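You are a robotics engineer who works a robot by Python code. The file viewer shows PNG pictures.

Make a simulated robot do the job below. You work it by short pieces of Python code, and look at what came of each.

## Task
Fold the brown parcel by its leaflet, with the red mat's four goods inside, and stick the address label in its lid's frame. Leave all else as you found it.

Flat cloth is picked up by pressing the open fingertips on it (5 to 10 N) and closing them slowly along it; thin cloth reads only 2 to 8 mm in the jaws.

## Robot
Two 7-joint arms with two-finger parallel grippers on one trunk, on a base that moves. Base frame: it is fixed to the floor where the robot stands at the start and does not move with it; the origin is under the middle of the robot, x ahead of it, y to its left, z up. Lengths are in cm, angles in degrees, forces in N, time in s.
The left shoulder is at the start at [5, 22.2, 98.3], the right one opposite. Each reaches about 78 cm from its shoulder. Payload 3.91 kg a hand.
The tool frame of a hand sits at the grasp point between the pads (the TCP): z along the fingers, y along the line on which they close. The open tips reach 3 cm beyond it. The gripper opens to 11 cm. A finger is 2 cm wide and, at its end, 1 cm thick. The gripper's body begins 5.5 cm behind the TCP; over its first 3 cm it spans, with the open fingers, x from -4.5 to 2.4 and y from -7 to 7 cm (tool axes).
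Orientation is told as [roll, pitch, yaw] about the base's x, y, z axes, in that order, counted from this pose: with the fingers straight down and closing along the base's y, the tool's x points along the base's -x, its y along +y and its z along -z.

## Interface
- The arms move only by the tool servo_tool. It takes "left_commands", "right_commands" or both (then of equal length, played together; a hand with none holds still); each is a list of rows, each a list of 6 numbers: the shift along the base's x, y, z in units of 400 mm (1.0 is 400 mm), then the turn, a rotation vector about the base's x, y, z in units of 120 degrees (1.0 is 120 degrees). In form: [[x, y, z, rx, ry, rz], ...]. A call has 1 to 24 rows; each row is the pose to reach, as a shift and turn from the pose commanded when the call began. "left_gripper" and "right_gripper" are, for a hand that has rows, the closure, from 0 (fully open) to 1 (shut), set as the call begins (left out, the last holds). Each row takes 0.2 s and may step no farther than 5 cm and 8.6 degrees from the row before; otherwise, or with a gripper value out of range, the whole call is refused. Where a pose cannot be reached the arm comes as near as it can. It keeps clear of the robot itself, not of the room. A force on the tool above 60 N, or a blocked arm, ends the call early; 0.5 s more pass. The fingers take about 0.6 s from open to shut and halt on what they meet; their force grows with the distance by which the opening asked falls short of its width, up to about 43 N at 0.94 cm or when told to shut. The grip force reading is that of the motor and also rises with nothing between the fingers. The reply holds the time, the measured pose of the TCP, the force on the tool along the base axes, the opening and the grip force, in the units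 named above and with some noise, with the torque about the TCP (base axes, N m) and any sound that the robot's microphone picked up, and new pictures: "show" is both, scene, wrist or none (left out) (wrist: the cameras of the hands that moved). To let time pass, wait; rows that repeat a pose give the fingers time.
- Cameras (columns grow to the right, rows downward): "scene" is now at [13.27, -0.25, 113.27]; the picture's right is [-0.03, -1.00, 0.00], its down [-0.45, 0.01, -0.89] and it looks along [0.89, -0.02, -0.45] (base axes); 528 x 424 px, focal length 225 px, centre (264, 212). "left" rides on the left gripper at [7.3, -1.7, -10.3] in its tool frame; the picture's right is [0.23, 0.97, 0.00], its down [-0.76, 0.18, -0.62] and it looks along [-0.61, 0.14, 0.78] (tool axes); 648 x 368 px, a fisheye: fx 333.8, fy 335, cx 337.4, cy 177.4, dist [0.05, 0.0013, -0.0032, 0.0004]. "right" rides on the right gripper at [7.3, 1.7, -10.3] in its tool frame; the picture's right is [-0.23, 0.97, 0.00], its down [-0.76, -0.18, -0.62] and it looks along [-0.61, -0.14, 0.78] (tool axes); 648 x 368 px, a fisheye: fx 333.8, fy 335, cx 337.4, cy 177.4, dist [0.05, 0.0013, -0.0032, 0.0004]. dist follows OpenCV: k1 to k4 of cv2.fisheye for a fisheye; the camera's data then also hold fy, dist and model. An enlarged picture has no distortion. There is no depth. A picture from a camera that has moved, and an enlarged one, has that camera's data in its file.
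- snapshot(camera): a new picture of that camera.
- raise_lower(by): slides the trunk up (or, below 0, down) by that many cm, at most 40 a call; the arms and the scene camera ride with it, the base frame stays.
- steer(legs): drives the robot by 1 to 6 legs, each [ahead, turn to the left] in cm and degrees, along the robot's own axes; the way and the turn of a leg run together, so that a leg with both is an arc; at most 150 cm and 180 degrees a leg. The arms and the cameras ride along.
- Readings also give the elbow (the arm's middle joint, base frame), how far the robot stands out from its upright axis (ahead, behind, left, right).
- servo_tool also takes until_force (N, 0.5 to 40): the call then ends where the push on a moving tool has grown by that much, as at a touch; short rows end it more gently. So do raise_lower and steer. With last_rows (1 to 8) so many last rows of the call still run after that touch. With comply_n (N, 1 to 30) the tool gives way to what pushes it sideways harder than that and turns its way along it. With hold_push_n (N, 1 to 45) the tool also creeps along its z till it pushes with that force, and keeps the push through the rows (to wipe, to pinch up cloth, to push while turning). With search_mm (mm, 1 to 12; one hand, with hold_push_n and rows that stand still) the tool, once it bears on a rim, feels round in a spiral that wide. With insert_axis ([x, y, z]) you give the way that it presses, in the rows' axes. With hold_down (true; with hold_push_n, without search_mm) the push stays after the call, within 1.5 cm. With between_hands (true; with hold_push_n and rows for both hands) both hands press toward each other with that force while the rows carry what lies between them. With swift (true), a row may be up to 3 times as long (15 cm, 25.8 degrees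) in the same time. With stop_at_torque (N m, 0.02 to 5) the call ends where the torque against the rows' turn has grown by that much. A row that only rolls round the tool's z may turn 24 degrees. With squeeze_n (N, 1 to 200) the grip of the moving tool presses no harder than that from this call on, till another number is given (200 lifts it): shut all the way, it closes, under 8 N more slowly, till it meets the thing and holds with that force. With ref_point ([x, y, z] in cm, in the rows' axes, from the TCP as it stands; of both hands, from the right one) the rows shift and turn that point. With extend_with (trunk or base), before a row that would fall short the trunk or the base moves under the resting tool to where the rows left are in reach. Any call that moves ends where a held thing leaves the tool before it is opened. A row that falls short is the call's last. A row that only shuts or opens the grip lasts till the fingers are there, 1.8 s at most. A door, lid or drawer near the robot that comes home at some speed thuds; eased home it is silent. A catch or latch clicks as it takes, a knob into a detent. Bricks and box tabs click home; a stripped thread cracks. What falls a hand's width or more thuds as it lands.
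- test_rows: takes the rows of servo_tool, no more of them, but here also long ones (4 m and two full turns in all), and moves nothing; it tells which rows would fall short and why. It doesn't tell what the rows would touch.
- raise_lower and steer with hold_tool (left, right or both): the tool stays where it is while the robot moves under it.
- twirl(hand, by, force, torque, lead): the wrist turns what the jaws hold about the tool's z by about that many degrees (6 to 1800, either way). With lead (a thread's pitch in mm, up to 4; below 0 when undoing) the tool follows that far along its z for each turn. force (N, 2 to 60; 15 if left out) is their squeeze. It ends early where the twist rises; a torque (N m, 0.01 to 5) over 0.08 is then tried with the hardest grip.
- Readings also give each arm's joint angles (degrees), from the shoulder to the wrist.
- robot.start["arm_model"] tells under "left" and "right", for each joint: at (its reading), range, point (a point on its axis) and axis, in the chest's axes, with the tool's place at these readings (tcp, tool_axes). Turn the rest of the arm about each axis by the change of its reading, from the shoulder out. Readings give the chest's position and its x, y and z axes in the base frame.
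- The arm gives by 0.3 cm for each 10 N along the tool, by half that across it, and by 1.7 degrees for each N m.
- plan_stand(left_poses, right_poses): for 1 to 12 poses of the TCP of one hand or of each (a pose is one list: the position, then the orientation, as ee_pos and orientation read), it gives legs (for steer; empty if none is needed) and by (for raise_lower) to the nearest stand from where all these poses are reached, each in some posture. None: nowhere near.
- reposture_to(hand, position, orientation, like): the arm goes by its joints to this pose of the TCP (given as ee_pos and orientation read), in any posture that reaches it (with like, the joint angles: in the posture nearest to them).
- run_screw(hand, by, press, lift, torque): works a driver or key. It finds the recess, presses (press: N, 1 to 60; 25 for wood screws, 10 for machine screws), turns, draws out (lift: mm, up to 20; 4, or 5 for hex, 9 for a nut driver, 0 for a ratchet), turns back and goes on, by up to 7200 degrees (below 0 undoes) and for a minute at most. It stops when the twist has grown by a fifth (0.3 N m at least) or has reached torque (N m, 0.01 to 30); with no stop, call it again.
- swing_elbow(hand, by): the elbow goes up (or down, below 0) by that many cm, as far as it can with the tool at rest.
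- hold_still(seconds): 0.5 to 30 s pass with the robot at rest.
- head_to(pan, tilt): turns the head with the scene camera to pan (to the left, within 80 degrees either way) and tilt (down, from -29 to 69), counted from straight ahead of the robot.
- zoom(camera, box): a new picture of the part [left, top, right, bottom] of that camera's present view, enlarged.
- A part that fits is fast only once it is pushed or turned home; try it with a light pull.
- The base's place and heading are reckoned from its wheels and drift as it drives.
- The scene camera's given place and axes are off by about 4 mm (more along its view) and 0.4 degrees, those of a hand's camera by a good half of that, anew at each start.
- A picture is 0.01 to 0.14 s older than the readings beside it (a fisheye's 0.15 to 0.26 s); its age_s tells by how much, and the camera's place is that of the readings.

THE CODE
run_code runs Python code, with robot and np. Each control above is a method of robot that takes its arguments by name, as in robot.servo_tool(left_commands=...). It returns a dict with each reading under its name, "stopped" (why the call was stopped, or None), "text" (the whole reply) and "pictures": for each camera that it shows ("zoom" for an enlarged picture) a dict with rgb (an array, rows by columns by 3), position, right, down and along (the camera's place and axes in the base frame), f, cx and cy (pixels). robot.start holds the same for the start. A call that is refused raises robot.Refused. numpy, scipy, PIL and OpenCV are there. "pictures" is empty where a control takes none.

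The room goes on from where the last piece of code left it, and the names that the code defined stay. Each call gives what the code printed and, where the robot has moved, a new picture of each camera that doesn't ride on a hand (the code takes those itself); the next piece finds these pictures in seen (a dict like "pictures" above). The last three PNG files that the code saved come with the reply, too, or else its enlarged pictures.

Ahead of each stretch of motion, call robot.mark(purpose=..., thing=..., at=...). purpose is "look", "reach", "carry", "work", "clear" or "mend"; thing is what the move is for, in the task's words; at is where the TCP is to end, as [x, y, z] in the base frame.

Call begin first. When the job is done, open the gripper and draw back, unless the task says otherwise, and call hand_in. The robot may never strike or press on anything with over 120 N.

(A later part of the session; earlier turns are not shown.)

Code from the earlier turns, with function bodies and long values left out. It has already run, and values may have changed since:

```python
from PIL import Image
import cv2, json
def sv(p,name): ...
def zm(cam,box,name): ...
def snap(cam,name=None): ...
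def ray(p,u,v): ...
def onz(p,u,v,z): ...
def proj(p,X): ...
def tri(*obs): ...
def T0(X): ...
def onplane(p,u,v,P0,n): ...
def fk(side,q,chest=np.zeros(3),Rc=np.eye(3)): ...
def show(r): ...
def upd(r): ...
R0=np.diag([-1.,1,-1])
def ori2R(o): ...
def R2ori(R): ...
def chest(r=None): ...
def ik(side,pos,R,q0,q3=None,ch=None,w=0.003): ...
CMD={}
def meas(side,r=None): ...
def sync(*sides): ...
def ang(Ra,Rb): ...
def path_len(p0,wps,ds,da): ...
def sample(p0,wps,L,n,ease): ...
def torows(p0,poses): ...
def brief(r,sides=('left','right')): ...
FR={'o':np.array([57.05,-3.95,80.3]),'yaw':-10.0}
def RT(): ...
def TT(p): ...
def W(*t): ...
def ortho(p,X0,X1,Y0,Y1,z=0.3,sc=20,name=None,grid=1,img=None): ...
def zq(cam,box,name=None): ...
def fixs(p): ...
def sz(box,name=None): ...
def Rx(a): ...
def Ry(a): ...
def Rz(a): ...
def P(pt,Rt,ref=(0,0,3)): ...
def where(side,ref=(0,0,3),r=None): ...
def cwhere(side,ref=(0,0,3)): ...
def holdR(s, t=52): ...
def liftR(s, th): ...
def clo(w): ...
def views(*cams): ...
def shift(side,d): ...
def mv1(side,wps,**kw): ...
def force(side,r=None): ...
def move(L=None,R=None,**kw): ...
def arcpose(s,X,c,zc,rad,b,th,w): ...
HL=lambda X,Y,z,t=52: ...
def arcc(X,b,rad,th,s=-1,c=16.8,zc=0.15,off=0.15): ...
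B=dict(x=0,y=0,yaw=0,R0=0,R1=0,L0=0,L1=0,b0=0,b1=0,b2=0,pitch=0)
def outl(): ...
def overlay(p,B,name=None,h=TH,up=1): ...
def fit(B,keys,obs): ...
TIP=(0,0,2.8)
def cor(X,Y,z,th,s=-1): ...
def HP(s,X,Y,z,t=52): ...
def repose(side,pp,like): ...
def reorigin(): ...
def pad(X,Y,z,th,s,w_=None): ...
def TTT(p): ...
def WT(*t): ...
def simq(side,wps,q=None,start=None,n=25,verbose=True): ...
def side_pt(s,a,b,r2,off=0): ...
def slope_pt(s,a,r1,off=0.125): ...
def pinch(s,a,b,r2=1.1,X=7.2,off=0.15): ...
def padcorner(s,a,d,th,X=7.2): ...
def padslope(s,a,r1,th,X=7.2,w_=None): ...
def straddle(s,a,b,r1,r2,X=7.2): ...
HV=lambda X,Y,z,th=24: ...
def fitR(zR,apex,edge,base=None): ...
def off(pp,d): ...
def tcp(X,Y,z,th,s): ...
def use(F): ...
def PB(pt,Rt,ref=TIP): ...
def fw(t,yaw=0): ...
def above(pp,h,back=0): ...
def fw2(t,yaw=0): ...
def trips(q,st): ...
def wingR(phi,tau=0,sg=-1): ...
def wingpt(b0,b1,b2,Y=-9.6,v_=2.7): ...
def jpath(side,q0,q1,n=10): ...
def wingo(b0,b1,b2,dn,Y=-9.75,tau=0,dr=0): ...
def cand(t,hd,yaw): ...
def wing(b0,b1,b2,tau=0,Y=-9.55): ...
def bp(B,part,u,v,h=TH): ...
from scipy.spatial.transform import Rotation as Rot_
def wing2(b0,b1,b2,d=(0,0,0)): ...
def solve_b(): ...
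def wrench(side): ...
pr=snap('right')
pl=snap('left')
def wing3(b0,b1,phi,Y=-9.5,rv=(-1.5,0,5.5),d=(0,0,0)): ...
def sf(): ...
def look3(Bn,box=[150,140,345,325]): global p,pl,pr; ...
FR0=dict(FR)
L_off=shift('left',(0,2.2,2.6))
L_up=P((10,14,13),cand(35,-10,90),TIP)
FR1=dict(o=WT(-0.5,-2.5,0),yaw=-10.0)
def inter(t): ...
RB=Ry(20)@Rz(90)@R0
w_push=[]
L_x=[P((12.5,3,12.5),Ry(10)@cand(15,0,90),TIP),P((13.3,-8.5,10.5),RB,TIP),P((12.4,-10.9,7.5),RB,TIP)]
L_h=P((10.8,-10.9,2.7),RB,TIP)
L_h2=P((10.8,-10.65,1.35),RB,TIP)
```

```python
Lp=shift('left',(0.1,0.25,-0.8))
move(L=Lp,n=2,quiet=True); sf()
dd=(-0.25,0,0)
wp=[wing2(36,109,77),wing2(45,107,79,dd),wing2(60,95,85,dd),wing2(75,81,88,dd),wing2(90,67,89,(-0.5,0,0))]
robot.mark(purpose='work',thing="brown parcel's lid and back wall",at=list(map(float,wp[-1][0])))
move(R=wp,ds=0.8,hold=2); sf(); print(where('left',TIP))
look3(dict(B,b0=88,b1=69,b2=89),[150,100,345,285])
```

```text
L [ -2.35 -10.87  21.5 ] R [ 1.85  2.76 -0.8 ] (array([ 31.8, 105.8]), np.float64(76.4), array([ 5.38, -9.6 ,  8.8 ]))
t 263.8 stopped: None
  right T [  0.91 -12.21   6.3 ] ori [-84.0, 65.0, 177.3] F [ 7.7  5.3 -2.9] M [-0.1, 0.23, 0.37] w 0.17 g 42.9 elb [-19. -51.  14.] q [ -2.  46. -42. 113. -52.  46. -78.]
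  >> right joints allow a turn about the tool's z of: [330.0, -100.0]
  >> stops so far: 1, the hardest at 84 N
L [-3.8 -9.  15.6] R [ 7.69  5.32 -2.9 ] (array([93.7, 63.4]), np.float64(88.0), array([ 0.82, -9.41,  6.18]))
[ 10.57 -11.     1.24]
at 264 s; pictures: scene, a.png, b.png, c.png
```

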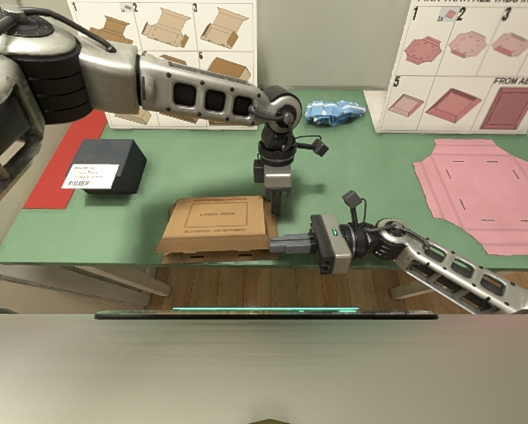

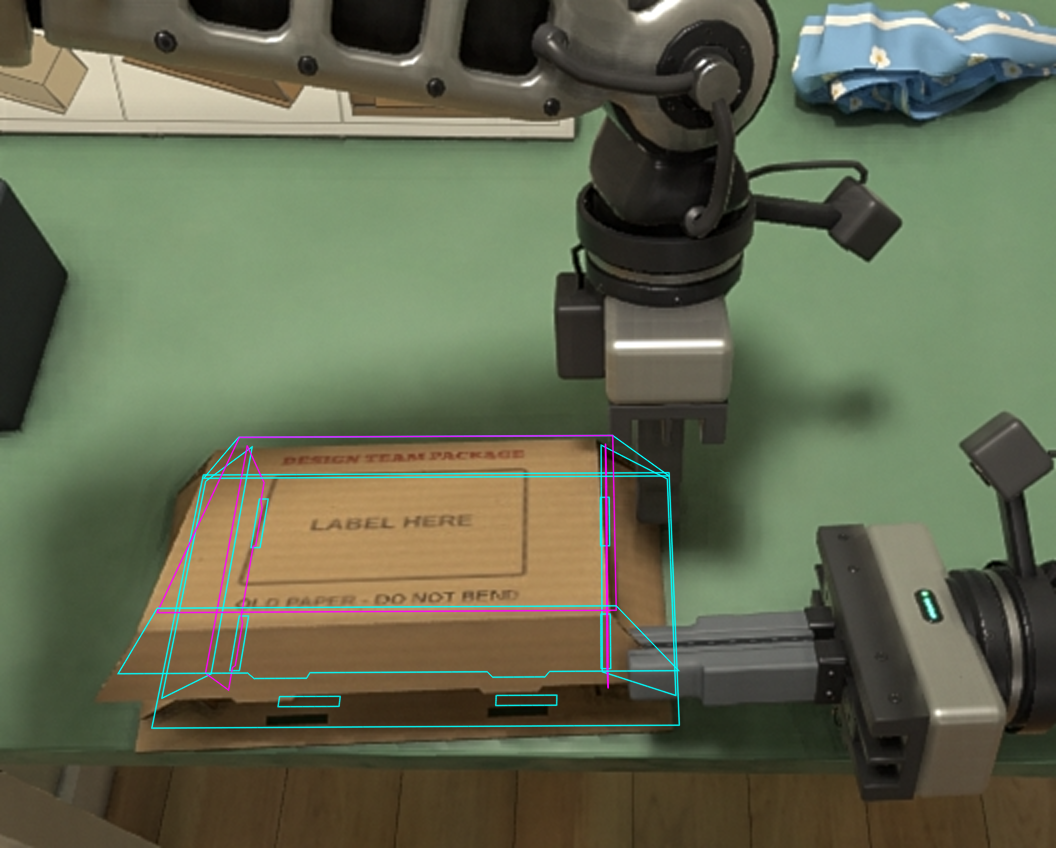

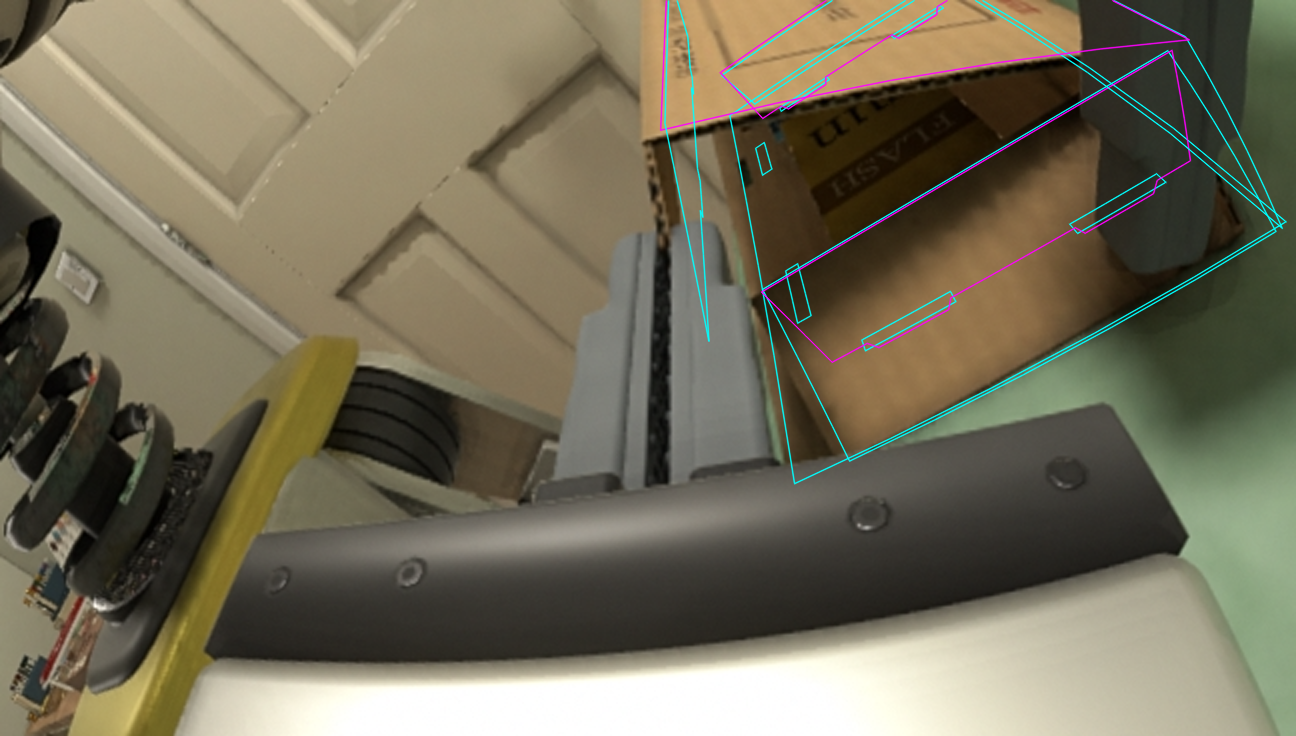

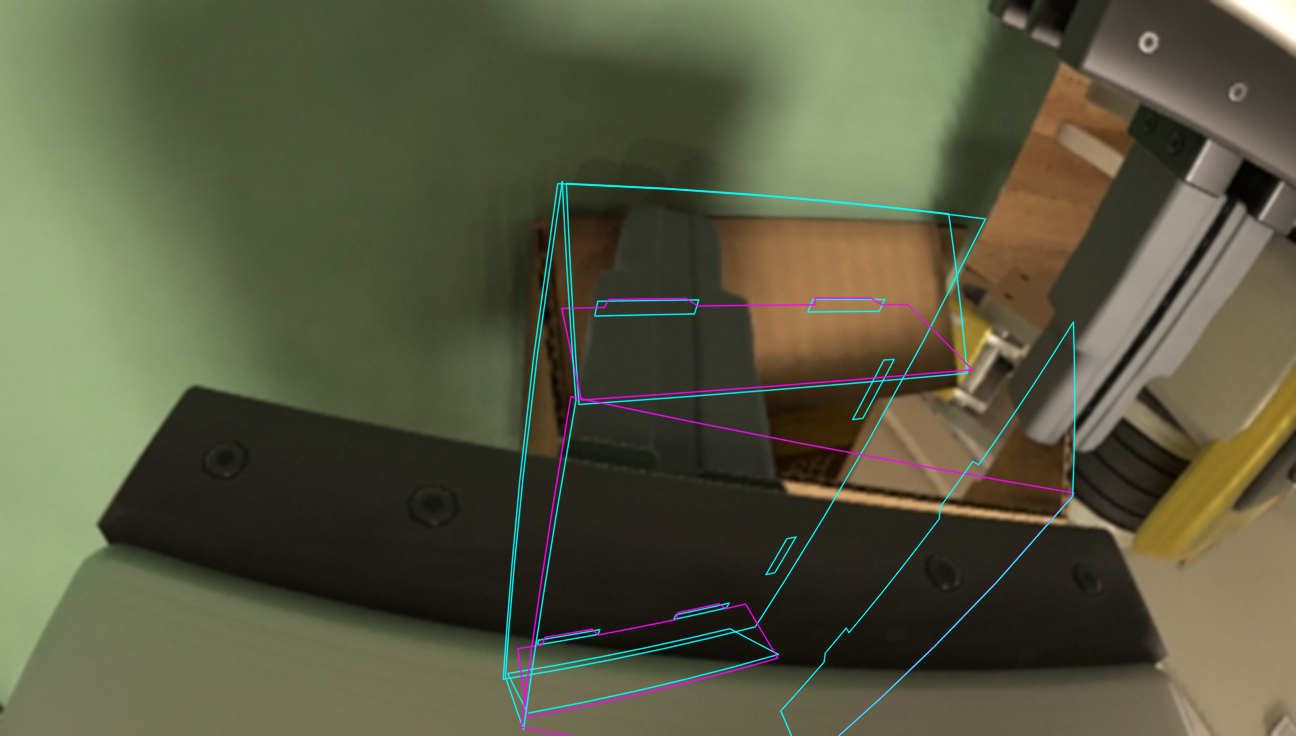

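```python
Bn=dict(B,b0=82,b1=75,b2=88,roll=0,pitch=0)
p=sz([160,175,290,275]); Image.fromarray(cv2.resize(np.ascontiguousarray(p['rgb']),None,fx=2,fy=2,interpolation=cv2.INTER_CUBIC)).save('d.png')
p0=sz([150,100,345,285])
obs=[(p0,('base',12,0,0.1),np.array([135,751])/2),(p0,('base',-12,0,0.1),np.array([672,731])/2),
     (p0,('base',5,1.21),np.array([297,720])/2),(p0,('base',-5,1.21),np.array([518,711])/2),
     (p0,('base',12,13.3,0.1),np.array([178,492])/2),
     (p0,('b0',9.07,3.72,0),np.array([219,450])/2),(p0,('b0',-9.07,3.72,0),np.array([598,436])/2),
     (p0,('b1',9.07,12.1,0),np.array([140,630])/2),(p0,('b1',-9.07,12.1,0),np.array([607,612])/2),
     (p0,('b2',11.7,3.72,0.1),np.array([96,701])/2),(p0,('b2',5,4.05,0.1),np.array([259,702])/2)]
fit(Bn,['x','y','yaw','b0','b1','b2'],obs)
Bm=dict(Bn); fit(Bm,['x','y','yaw','b0','b1','b2','roll','pitch'],obs)
overlay(p,Bn,'a.png',up=2); overlay(pr,Bn,'b.png',up=2); overlay(pl,Bn,'c.png',up=2)
print(where('right',TIP),bp(Bn,'b2',-9.7,2.6,0.125),where('left',TIP))
print(RT().T@meas('right')[1])
```

```text
{'x': -0.67, 'y': 0.42, 'yaw': 1.88, 'b0': 87.66, 'b1': 68.78, 'b2': 85.56} res 0.31
{'x': -0.62, 'y': 0.42, 'yaw': 2.05, 'b0': 87.56, 'b1': 67.65, 'b2': 85.73, 'roll': -0.69, 'pitch': 1.21} res 0.23
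[ 0.82 -9.41  6.18] [ 0.79 -9.24  6.38] [ 10.57 -11.     1.24]
[[ 0.42  0.91 -0.03]
 [ 0.05  0.01  1.  ]
 [ 0.91 -0.42 -0.04]]
at 264 s; pictures: a.png, b.png, c.png
```

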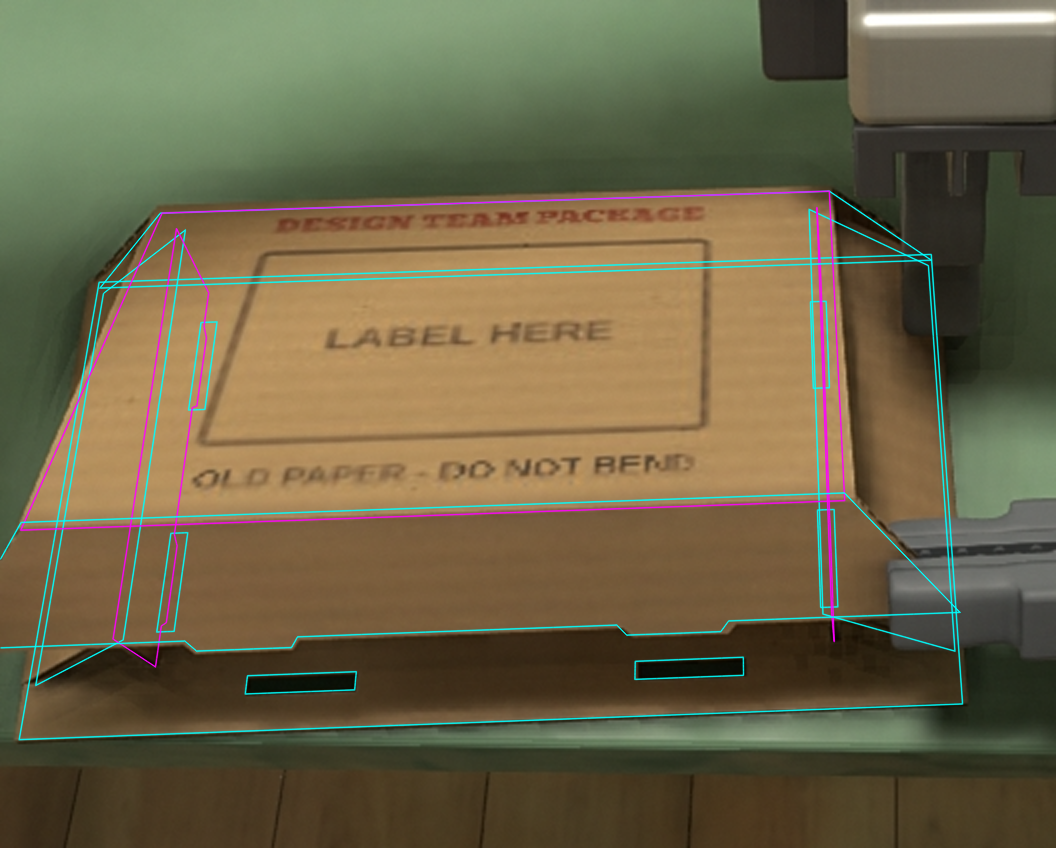

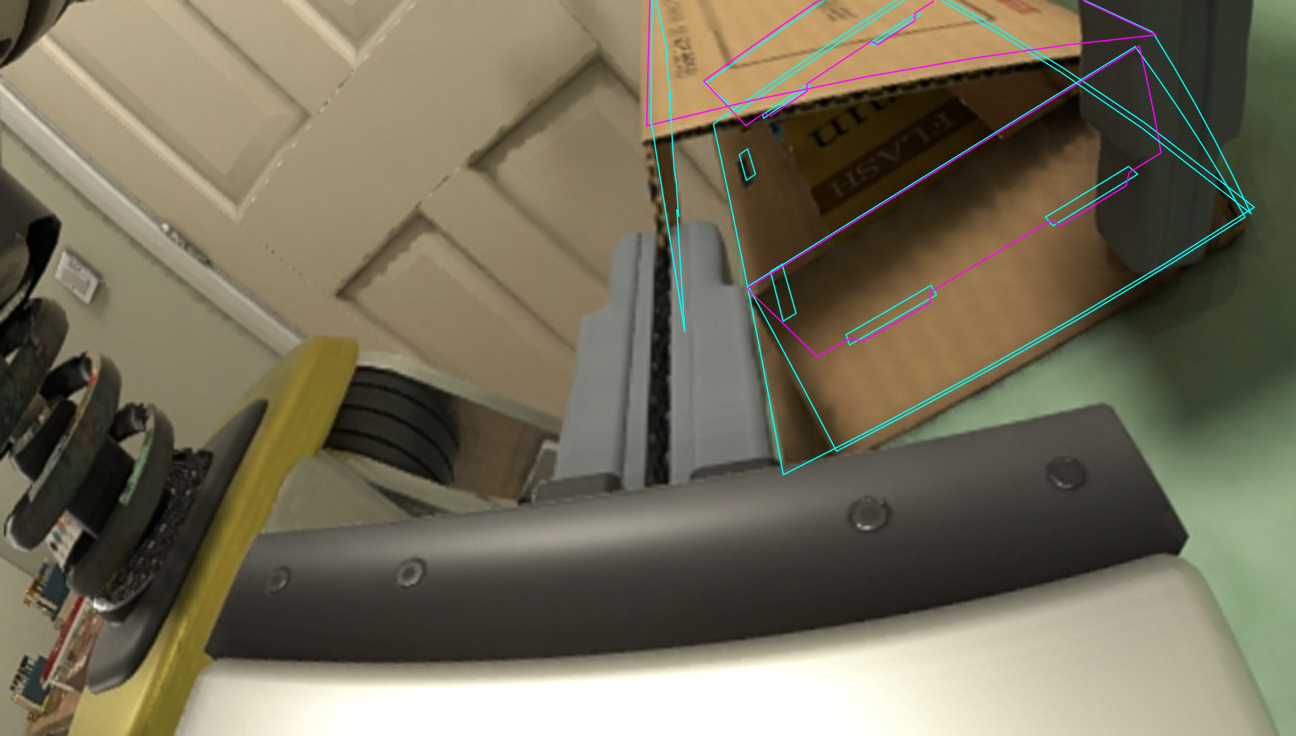

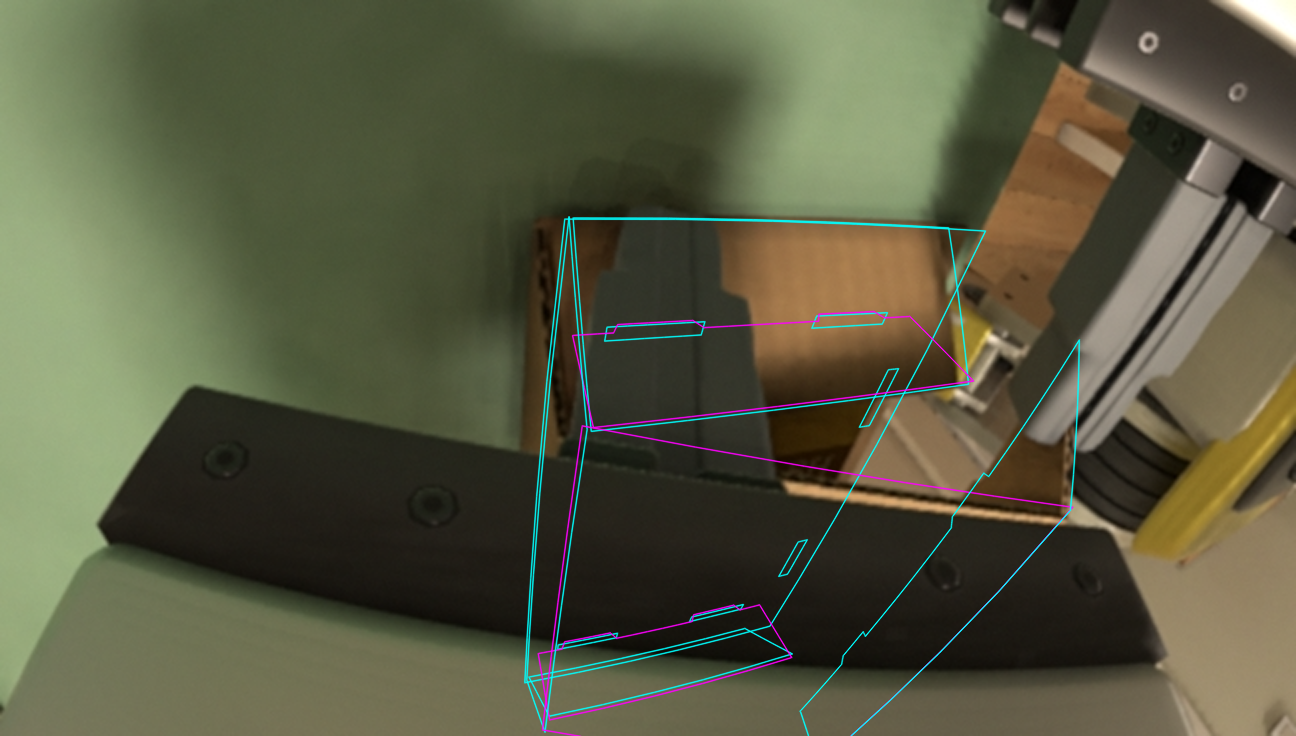

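```python
B.update(x=-0.6,y=0.42,yaw=1.9); reorigin(); FRB=dict(FR)
print(solve_b(),cwhere('right',TIP))
PIV=(0,0,2.15)
def wing4(b0,b1,phi,dn,off=np.zeros(3)):
    ph=np.radians(phi); n=np.array([-np.sin(ph),0,np.cos(ph)])
    Rr=Rot_.from_rotvec(np.radians(dn*n)).as_matrix()
    return P(wingpt(b0,b1,phi-b0-b1,-10.5,2.7)+off,Rr@wingR(phi),PIV)
offs=cwhere('right',PIV)-wingpt(87,69,89,-10.5,2.7); print(offs,where('right',PIV)-wingpt(87,69,89,-10.5,2.7))
wp=[wing4(87,70,244,-14,offs),wing4(87,73,241,-26,offs),wing4(88,77,238,-32,offs),wing4(88,85,235,-32,offs)]
move(R=wp,test=True)
def lowest(pose):
    p_,R_=pose; pts=[(x,y,z) for x in (-2.4,2.4) for y in (-5.5,5.5) for z in (-5.5,-11)]+[(-4.5,y,z) for y in (-2.2,2.2) for z in (-5.5,-11)]
    q=np.array([TT(p_+R_@np.array(t)) for t in pts]); return q[q[:,2].argmin()].round(1)
for w_ in [CMD['right']]+wp: print(lowest(w_),TT(w_[0]+w_[1]@np.array([7.3,1.7,-10.3])).round(1))
print(TT(CMD['left'][0]+CMD['left'][1]@np.array([7.3,-1.7,-10.3])).round(1))
simq('right',wp)
```

```text
(array([89.4, 67.8]), np.float64(87.9), array([ 1.09, -9.87,  6.18])) [  0.87 -10.1    6.2 ]
[-0.44 -0.25 -0.08] [-0.21 -0.02 -0.1 ]
every row is in reach
[  1.  -18.7   1.7] [  5.3 -22.9  12.9]
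[  1.6 -19.3   2.8] [  6.7 -21.1  14.4]
[  2.  -19.6   3.9] [  7.7 -18.7  15.2]
[  5.6 -18.5   3.4] [  8.1 -17.4  14.5]
[  5.1 -18.5   1.5] [  8.2 -17.4  12.5]
[ 17.  -18.7  12.3]
right q [ 21.  48. -59. 115. -75.  56. -40.] elbow(T) [-11. -54.  17.] outermost [-14. -55.  17.] min z 15.0 handle 98.9 err 0.0 0.0
at 264 s; pictures: scene
```

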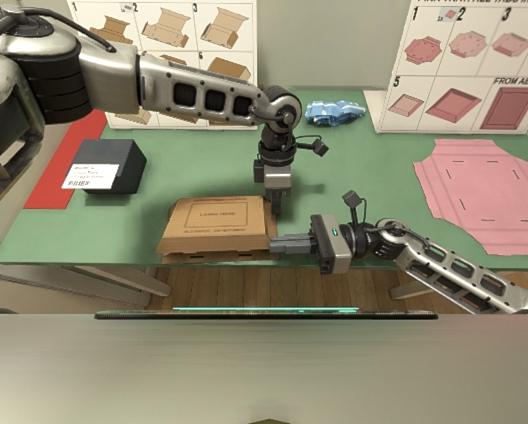

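```python
robot.mark(purpose='work',thing="brown parcel's lid (close it)",at=list(map(float,wp[2][0])))
move(L=shift('left',(0,-0.05,-0.25)),R=wp[:3],n=9,hold=2); sf(); print(where('left',TIP),where('right',PIV),wingpt(88,77,73,-10.5,2.7))
look3(dict(B,b0=87,b1=78,b2=73),[160,175,310,290])
```

```text
t 266.1 stopped: None
  left T [ 11.91 -11.52   3.64] ori [19.8, 0.6, 80.2] F [-1.2 -3.8  9.5] M [-0.03, 0.1, 0.06] w 0.0 g 33.2 elb [12. 14. 32.] q [  83.    6. -110.   82.  -74.   73.  -18.]
  right T [  0.69 -12.48   5.67] ori [-52.5, 48.0, -140.5] F [ 4.6  3.8 -1.1] M [0.84, 0.01, -0.05] w 0.23 g 43.0 elb [-12. -52.  17.] q [ 22.  48. -58. 117. -74.  54. -42.]
  >> left joints allow a turn about the tool's z of: [150.0, -210.0]
  >> right joints allow a turn about the tool's z of: [290.0, -130.0]
  >> stops so far: 1, the hardest at 84 N
L [-1.18 -3.8   9.5 ] R [ 4.61  3.79 -1.1 ] (array([94.8, 71.3]), np.float64(72.7), array([ -0.1 , -10.05,   4.53]))
[ 10.96 -11.52   1.01] [  0.09 -10.62   4.79] [  0.31 -10.5    4.68]
at 266 s; pictures: scene, a.png, b.png, c.png
```

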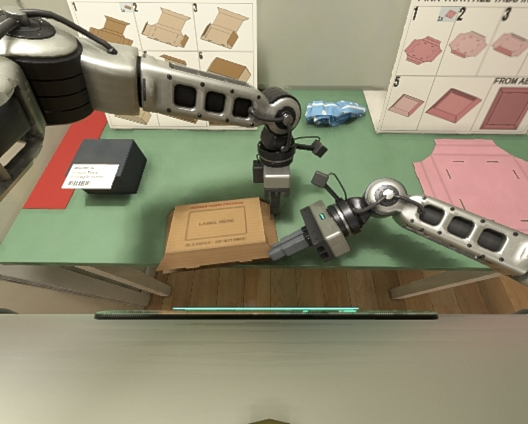

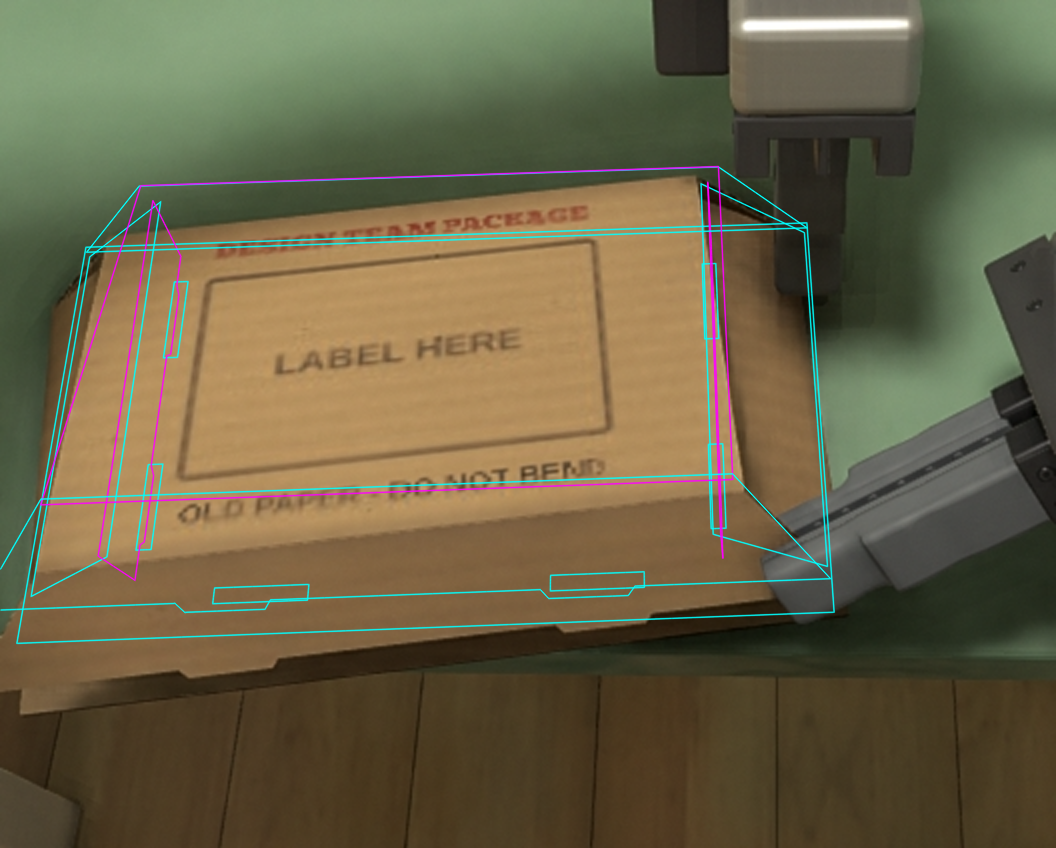

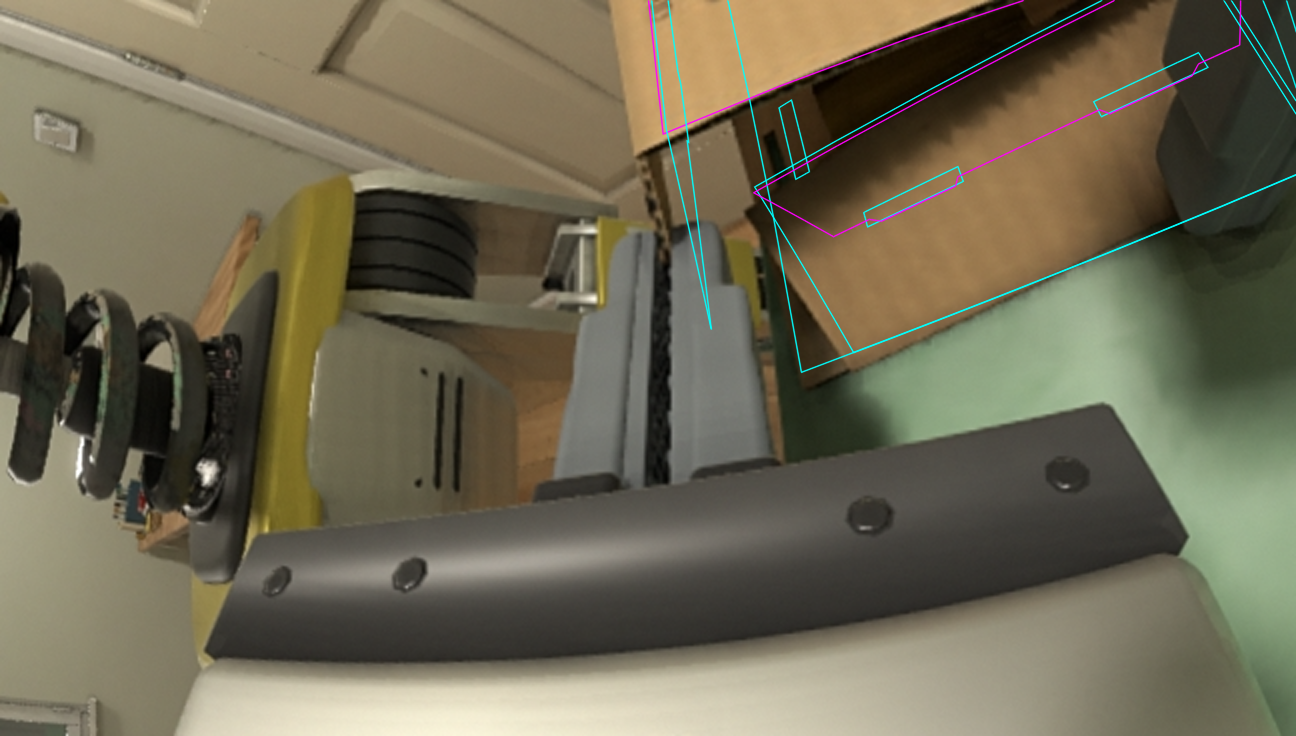

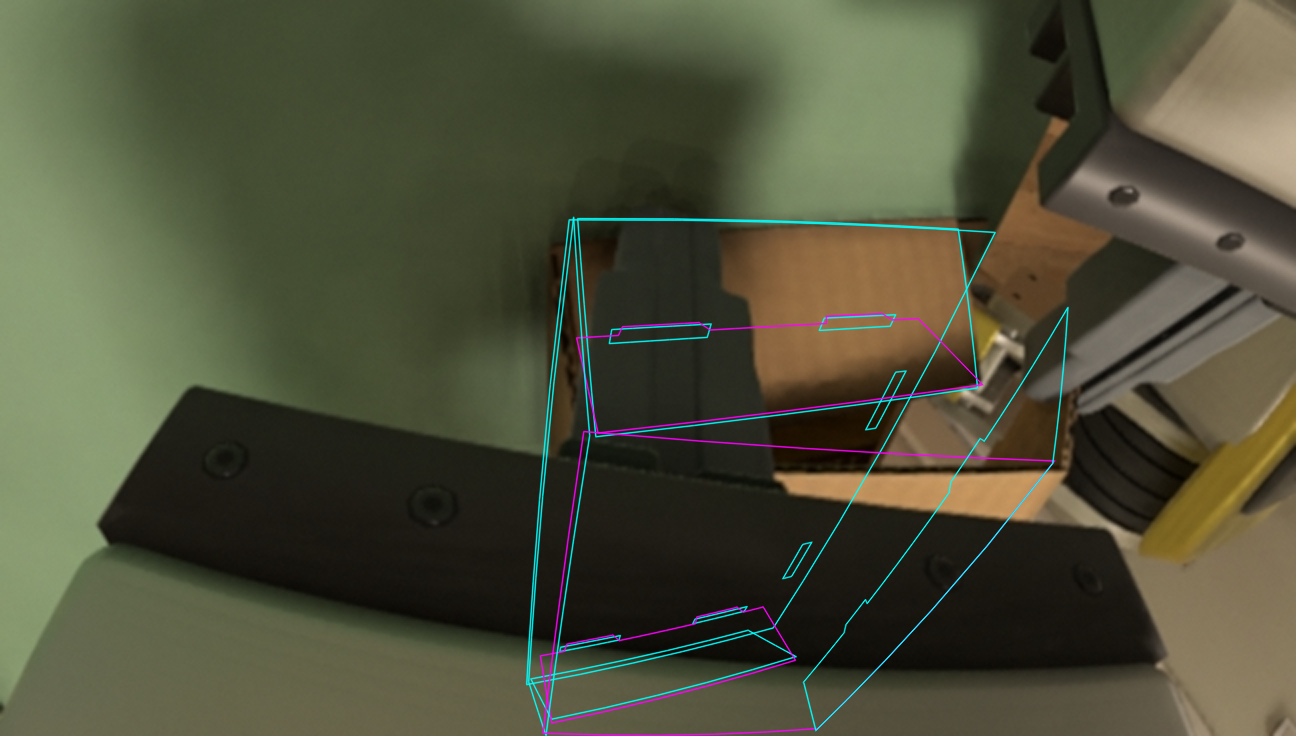

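```python
Bn=dict(B,b0=85,b1=80,b2=73,roll=0,pitch=0)
obs=[(p,('base',12,0,0.1),np.array([20,714])/2),(p,('base',-12,0,0.1),np.array([848,614])/2),
     (p,('base',12,13.3,0.1),np.array([53,308])/2),
     (p,('b0',9.07,3.72,0),np.array([106,248])/2),(p,('b0',-9.07,3.72,0),np.array([698,176])/2),
     (p,('b1',9.07,12.1,0),np.array([32,573])/2),(p,('b1',-9.07,12.1,0),np.array([743,490])/2),
     (p,('b2',5,4.05,0.1),np.array([230,672])/2),(p,('b2',-5,4.05,0.1),np.array([605,627])/2)]
fit(Bn,['x','y','yaw','b0','b1','b2'],obs)
Bm=dict(Bn); fit(Bm,['x','y','yaw','b0','b1','b2','roll','pitch'],obs)
p2=sz([145,180,300,295])
overlay(p2,Bn,'a.png',up=2); overlay(pr,Bn,'b.png',up=2); overlay(pl,Bn,'c.png',up=2)
print(where('right',PIV),bp(Bn,'b2',-10.5,2.7,0.125),where('left',TIP))
print(RT().T@meas('right')[1])
```

```text
{'x': -1.06, 'y': -0.43, 'yaw': 5.03, 'b0': 93.41, 'b1': 69.75, 'b2': 76.26} res 0.13
{'x': -1.06, 'y': -0.43, 'yaw': 5.03, 'b0': 93.41, 'b1': 69.71, 'b2': 76.31, 'roll': 0.01, 'pitch': 0.05} res 0.13
[  0.09 -10.62   4.79] [ -0.01 -10.88   5.02] [ 10.96 -11.52   1.01]
[[ 0.45  0.85 -0.28]
 [ 0.49  0.02  0.87]
 [ 0.74 -0.53 -0.41]]
at 266 s; pictures: a.png, b.png, c.png
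```

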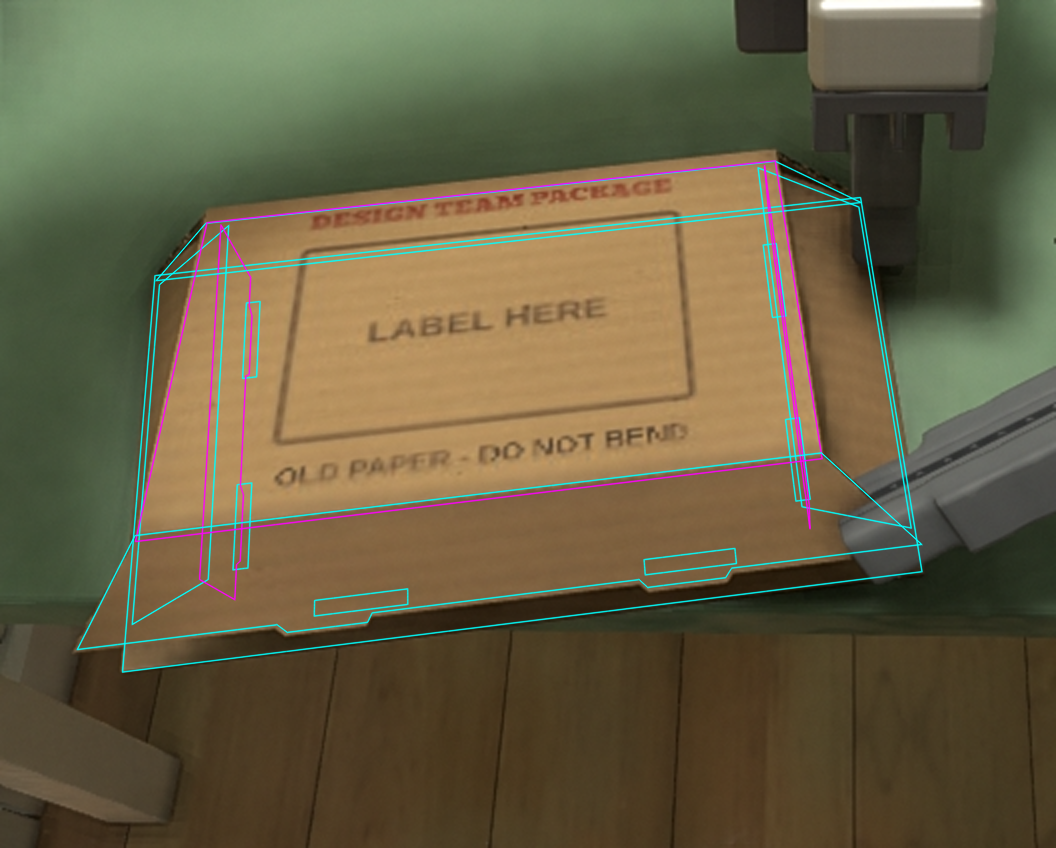

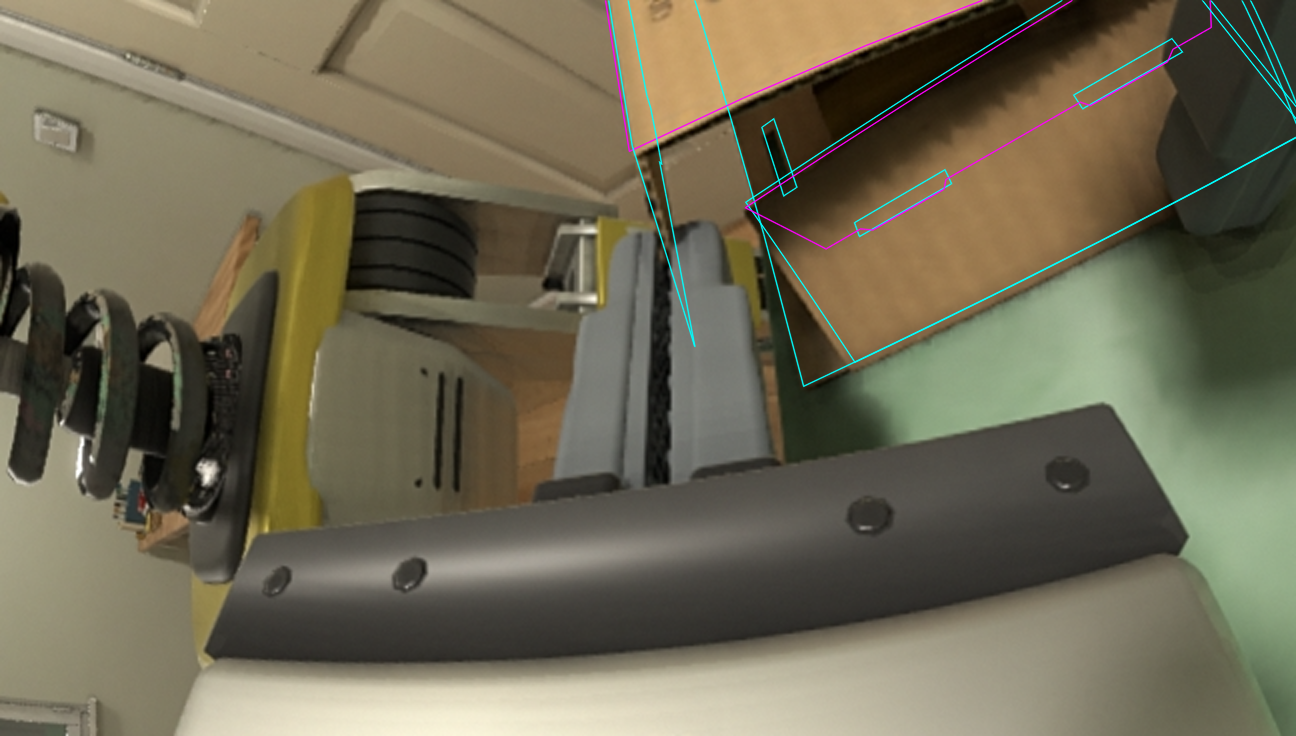

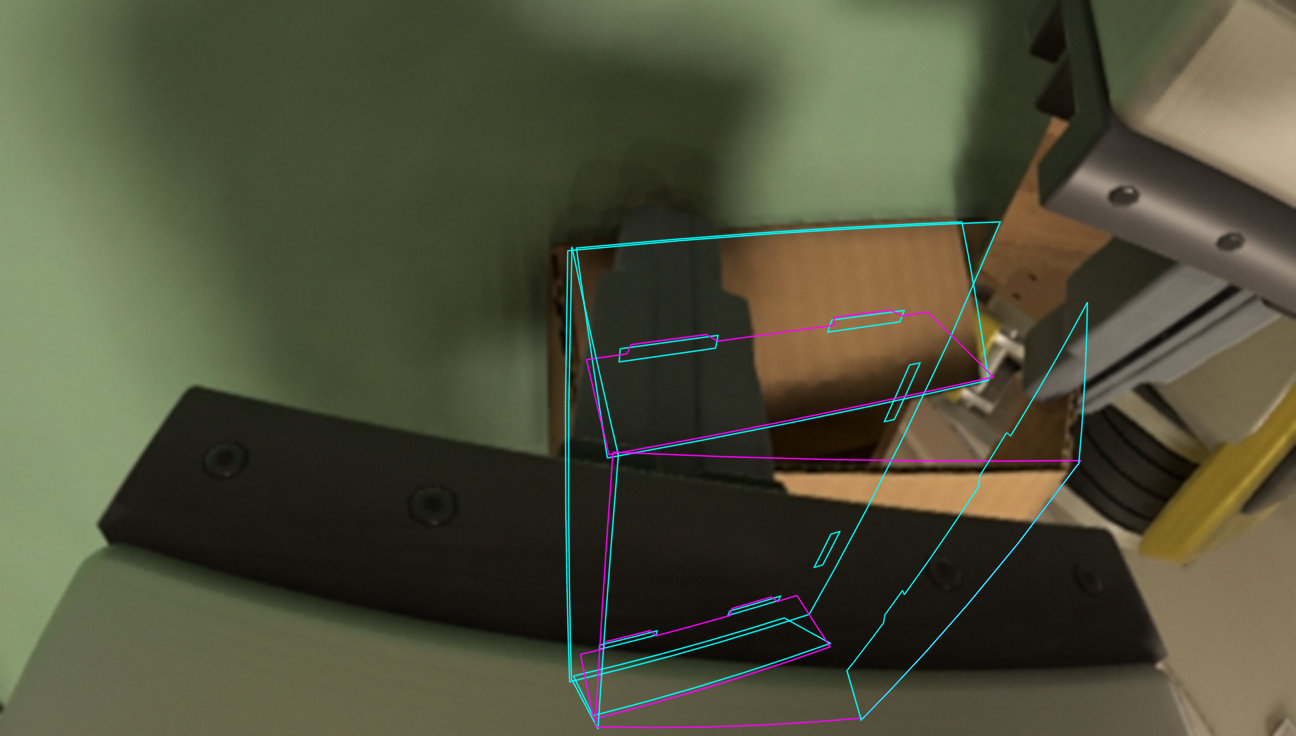

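```python
B.update(x=-1.06,y=-0.43,yaw=5.03); reorigin(); FRB=dict(FR)
Rm=RT().T@meas('right')[1]; c0=cwhere('right',PIV); print(c0,where('right',PIV))
d=wingpt(89,84,236-173,-10.5,2.7)-wingpt(90,73.5,239-163.5,-10.5,2.7); print(d)
wd=P(c0+d+np.array([0.05,0.1,0]),Ry(3)@Rm,PIV); print(lowest(wd))
robot.mark(purpose='work',thing="brown parcel's lid (close it)",at=list(map(float,wd[0])))
move(R=wd,n=5,hold=2); sf(); print(where('right',PIV))
look3(dict(B,b0=90,b1=82,b2=64),[145,180,300,295])
```

```text
[  0.02 -10.36   4.6 ] [  0.25 -10.25   4.79]
[-0.46  0.   -1.89]
[  4.6 -18.4   0.9]
t 267.6 stopped: None
  right T [  0.23 -12.14   3.67] ori [-56.6, 46.7, -142.6] F [4.8 3.2 0. ] M [-0.14, 0.08, 0.41] w 0.18 g 42.8 elb [-15. -50.  16.] q [ 20.  46. -59. 112. -71.  56. -46.]
  >> right joints allow a turn about the tool's z of: [290.0, -130.0]
  >> stops so far: 1, the hardest at 84 N
L [-1.13 -5.07  8.9 ] R [4.84 3.16 0.  ] (array([92.3, 83.6]), np.float64(58.5), array([-0.43, -9.63,  2.61]))
[ -0.27 -10.21   2.86]
at 268 s; pictures: scene, a.png, b.png, c.png
```

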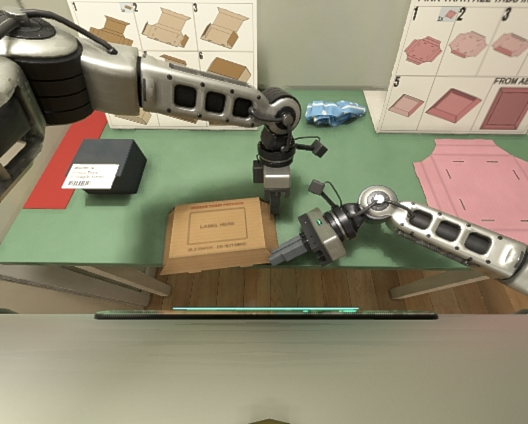

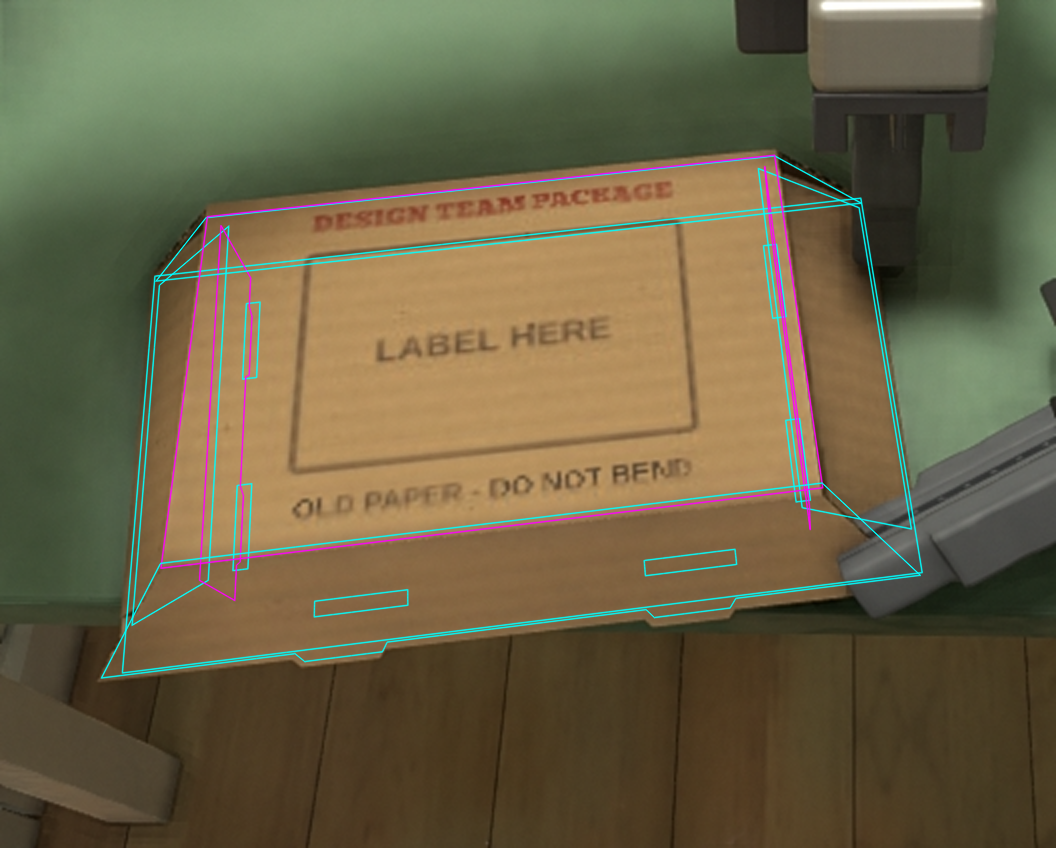

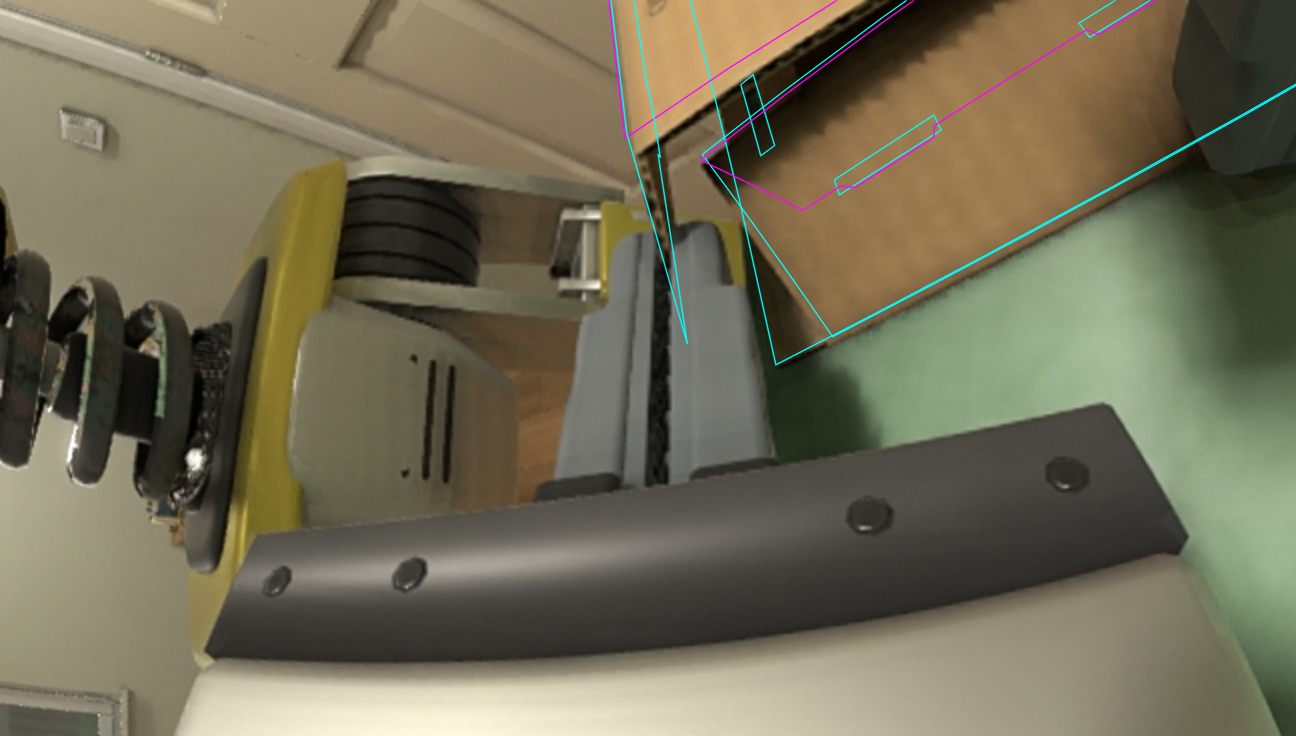

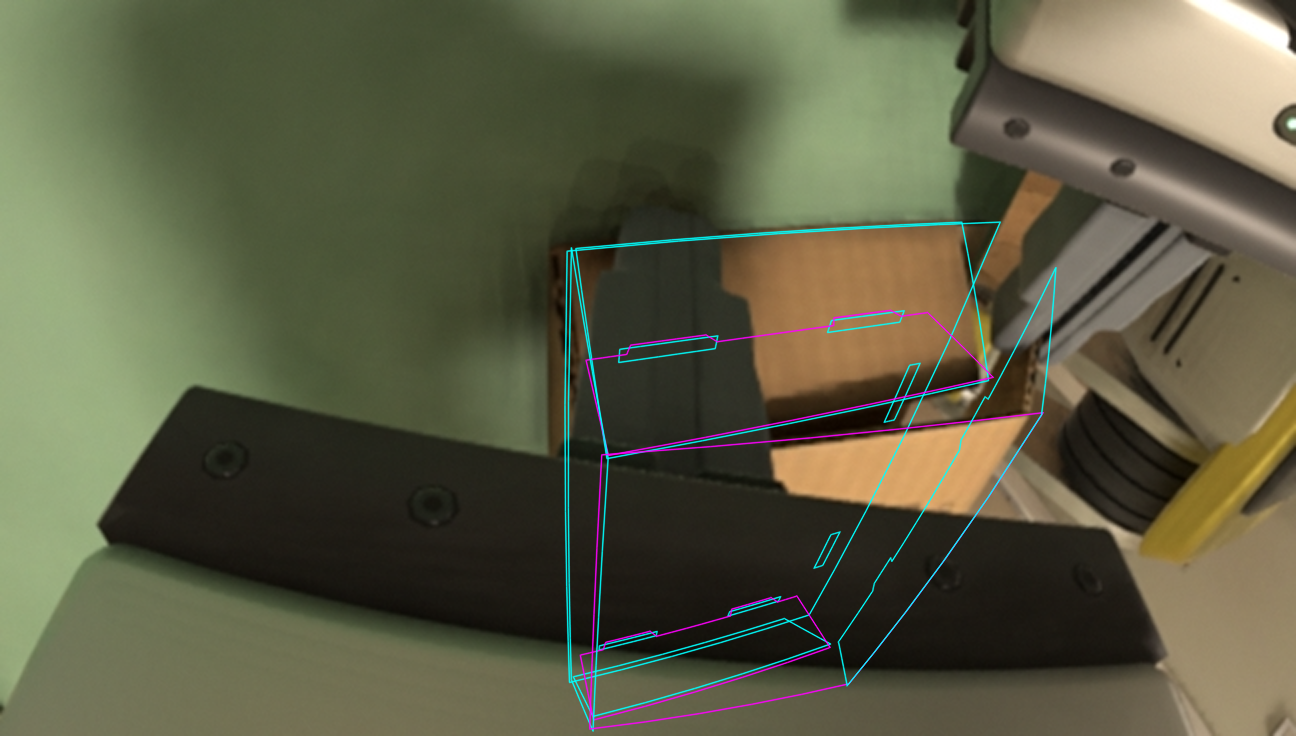

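```python
RS=Ry(12)@Rz(90)@R0; wS=9.4; FT=(0,wS/2,2.8); RTp=(0,-wS/2,2.8)
l1=shift('left',(0.9,-0.5,5.5))
lw=[P((11.2,-9,8.5),Ry(15)@Rz(87)@R0,TIP),P((5.6,-4,7.6),RS,FT),P((5.4,-3,6.6),RS,FT)]
move(L=[l1]+lw,test=True)
robot.mark(purpose='reach',thing="brown parcel's lid (hold it down)",at=list(map(float,lw[-1][0])))
move(L=l1,n=4,ease=False,quiet=True); sf()
move(L=lw,left_gripper=clo(wS),n=6,hold=2); sf(); print(where('left',FT),where('left',RTp))
look3(dict(B,b0=90,b1=84,b2=60),[145,180,300,295])
```

```text
every row is in reach
L [ 0.04 -0.7   0.2 ] R [-0.32  0.28  0.9 ] (array([95.7, 80.5]), np.float64(58.1), array([-0.66, -9.68,  2.52]))
t 270.6 stopped: None
  left T [10.24 -2.95  8.51] ori [12.3, 0.1, 86.8] F [-0.2 -0.5  0.2] M [0.03, 0.0, 0.01] w 9.45 g 0.0 elb [13. 24. 37.] q [  94.   26. -113.  111.  -81.   69.   -3.]
  >> left joints allow a turn about the tool's z of: [170.0, -190.0]
  >> stops so far: 1, the hardest at 84 N
L [-0.17 -0.51  0.2 ] R [ 0.02 -0.4   0.3 ] (array([95.4, 80.8]), np.float64(58.1), array([-0.64, -9.69,  2.52]))
[ 5.05 -2.94  6.78] [14.23 -2.96  4.77]
at 271 s; pictures: scene, a.png, b.png, c.png
```

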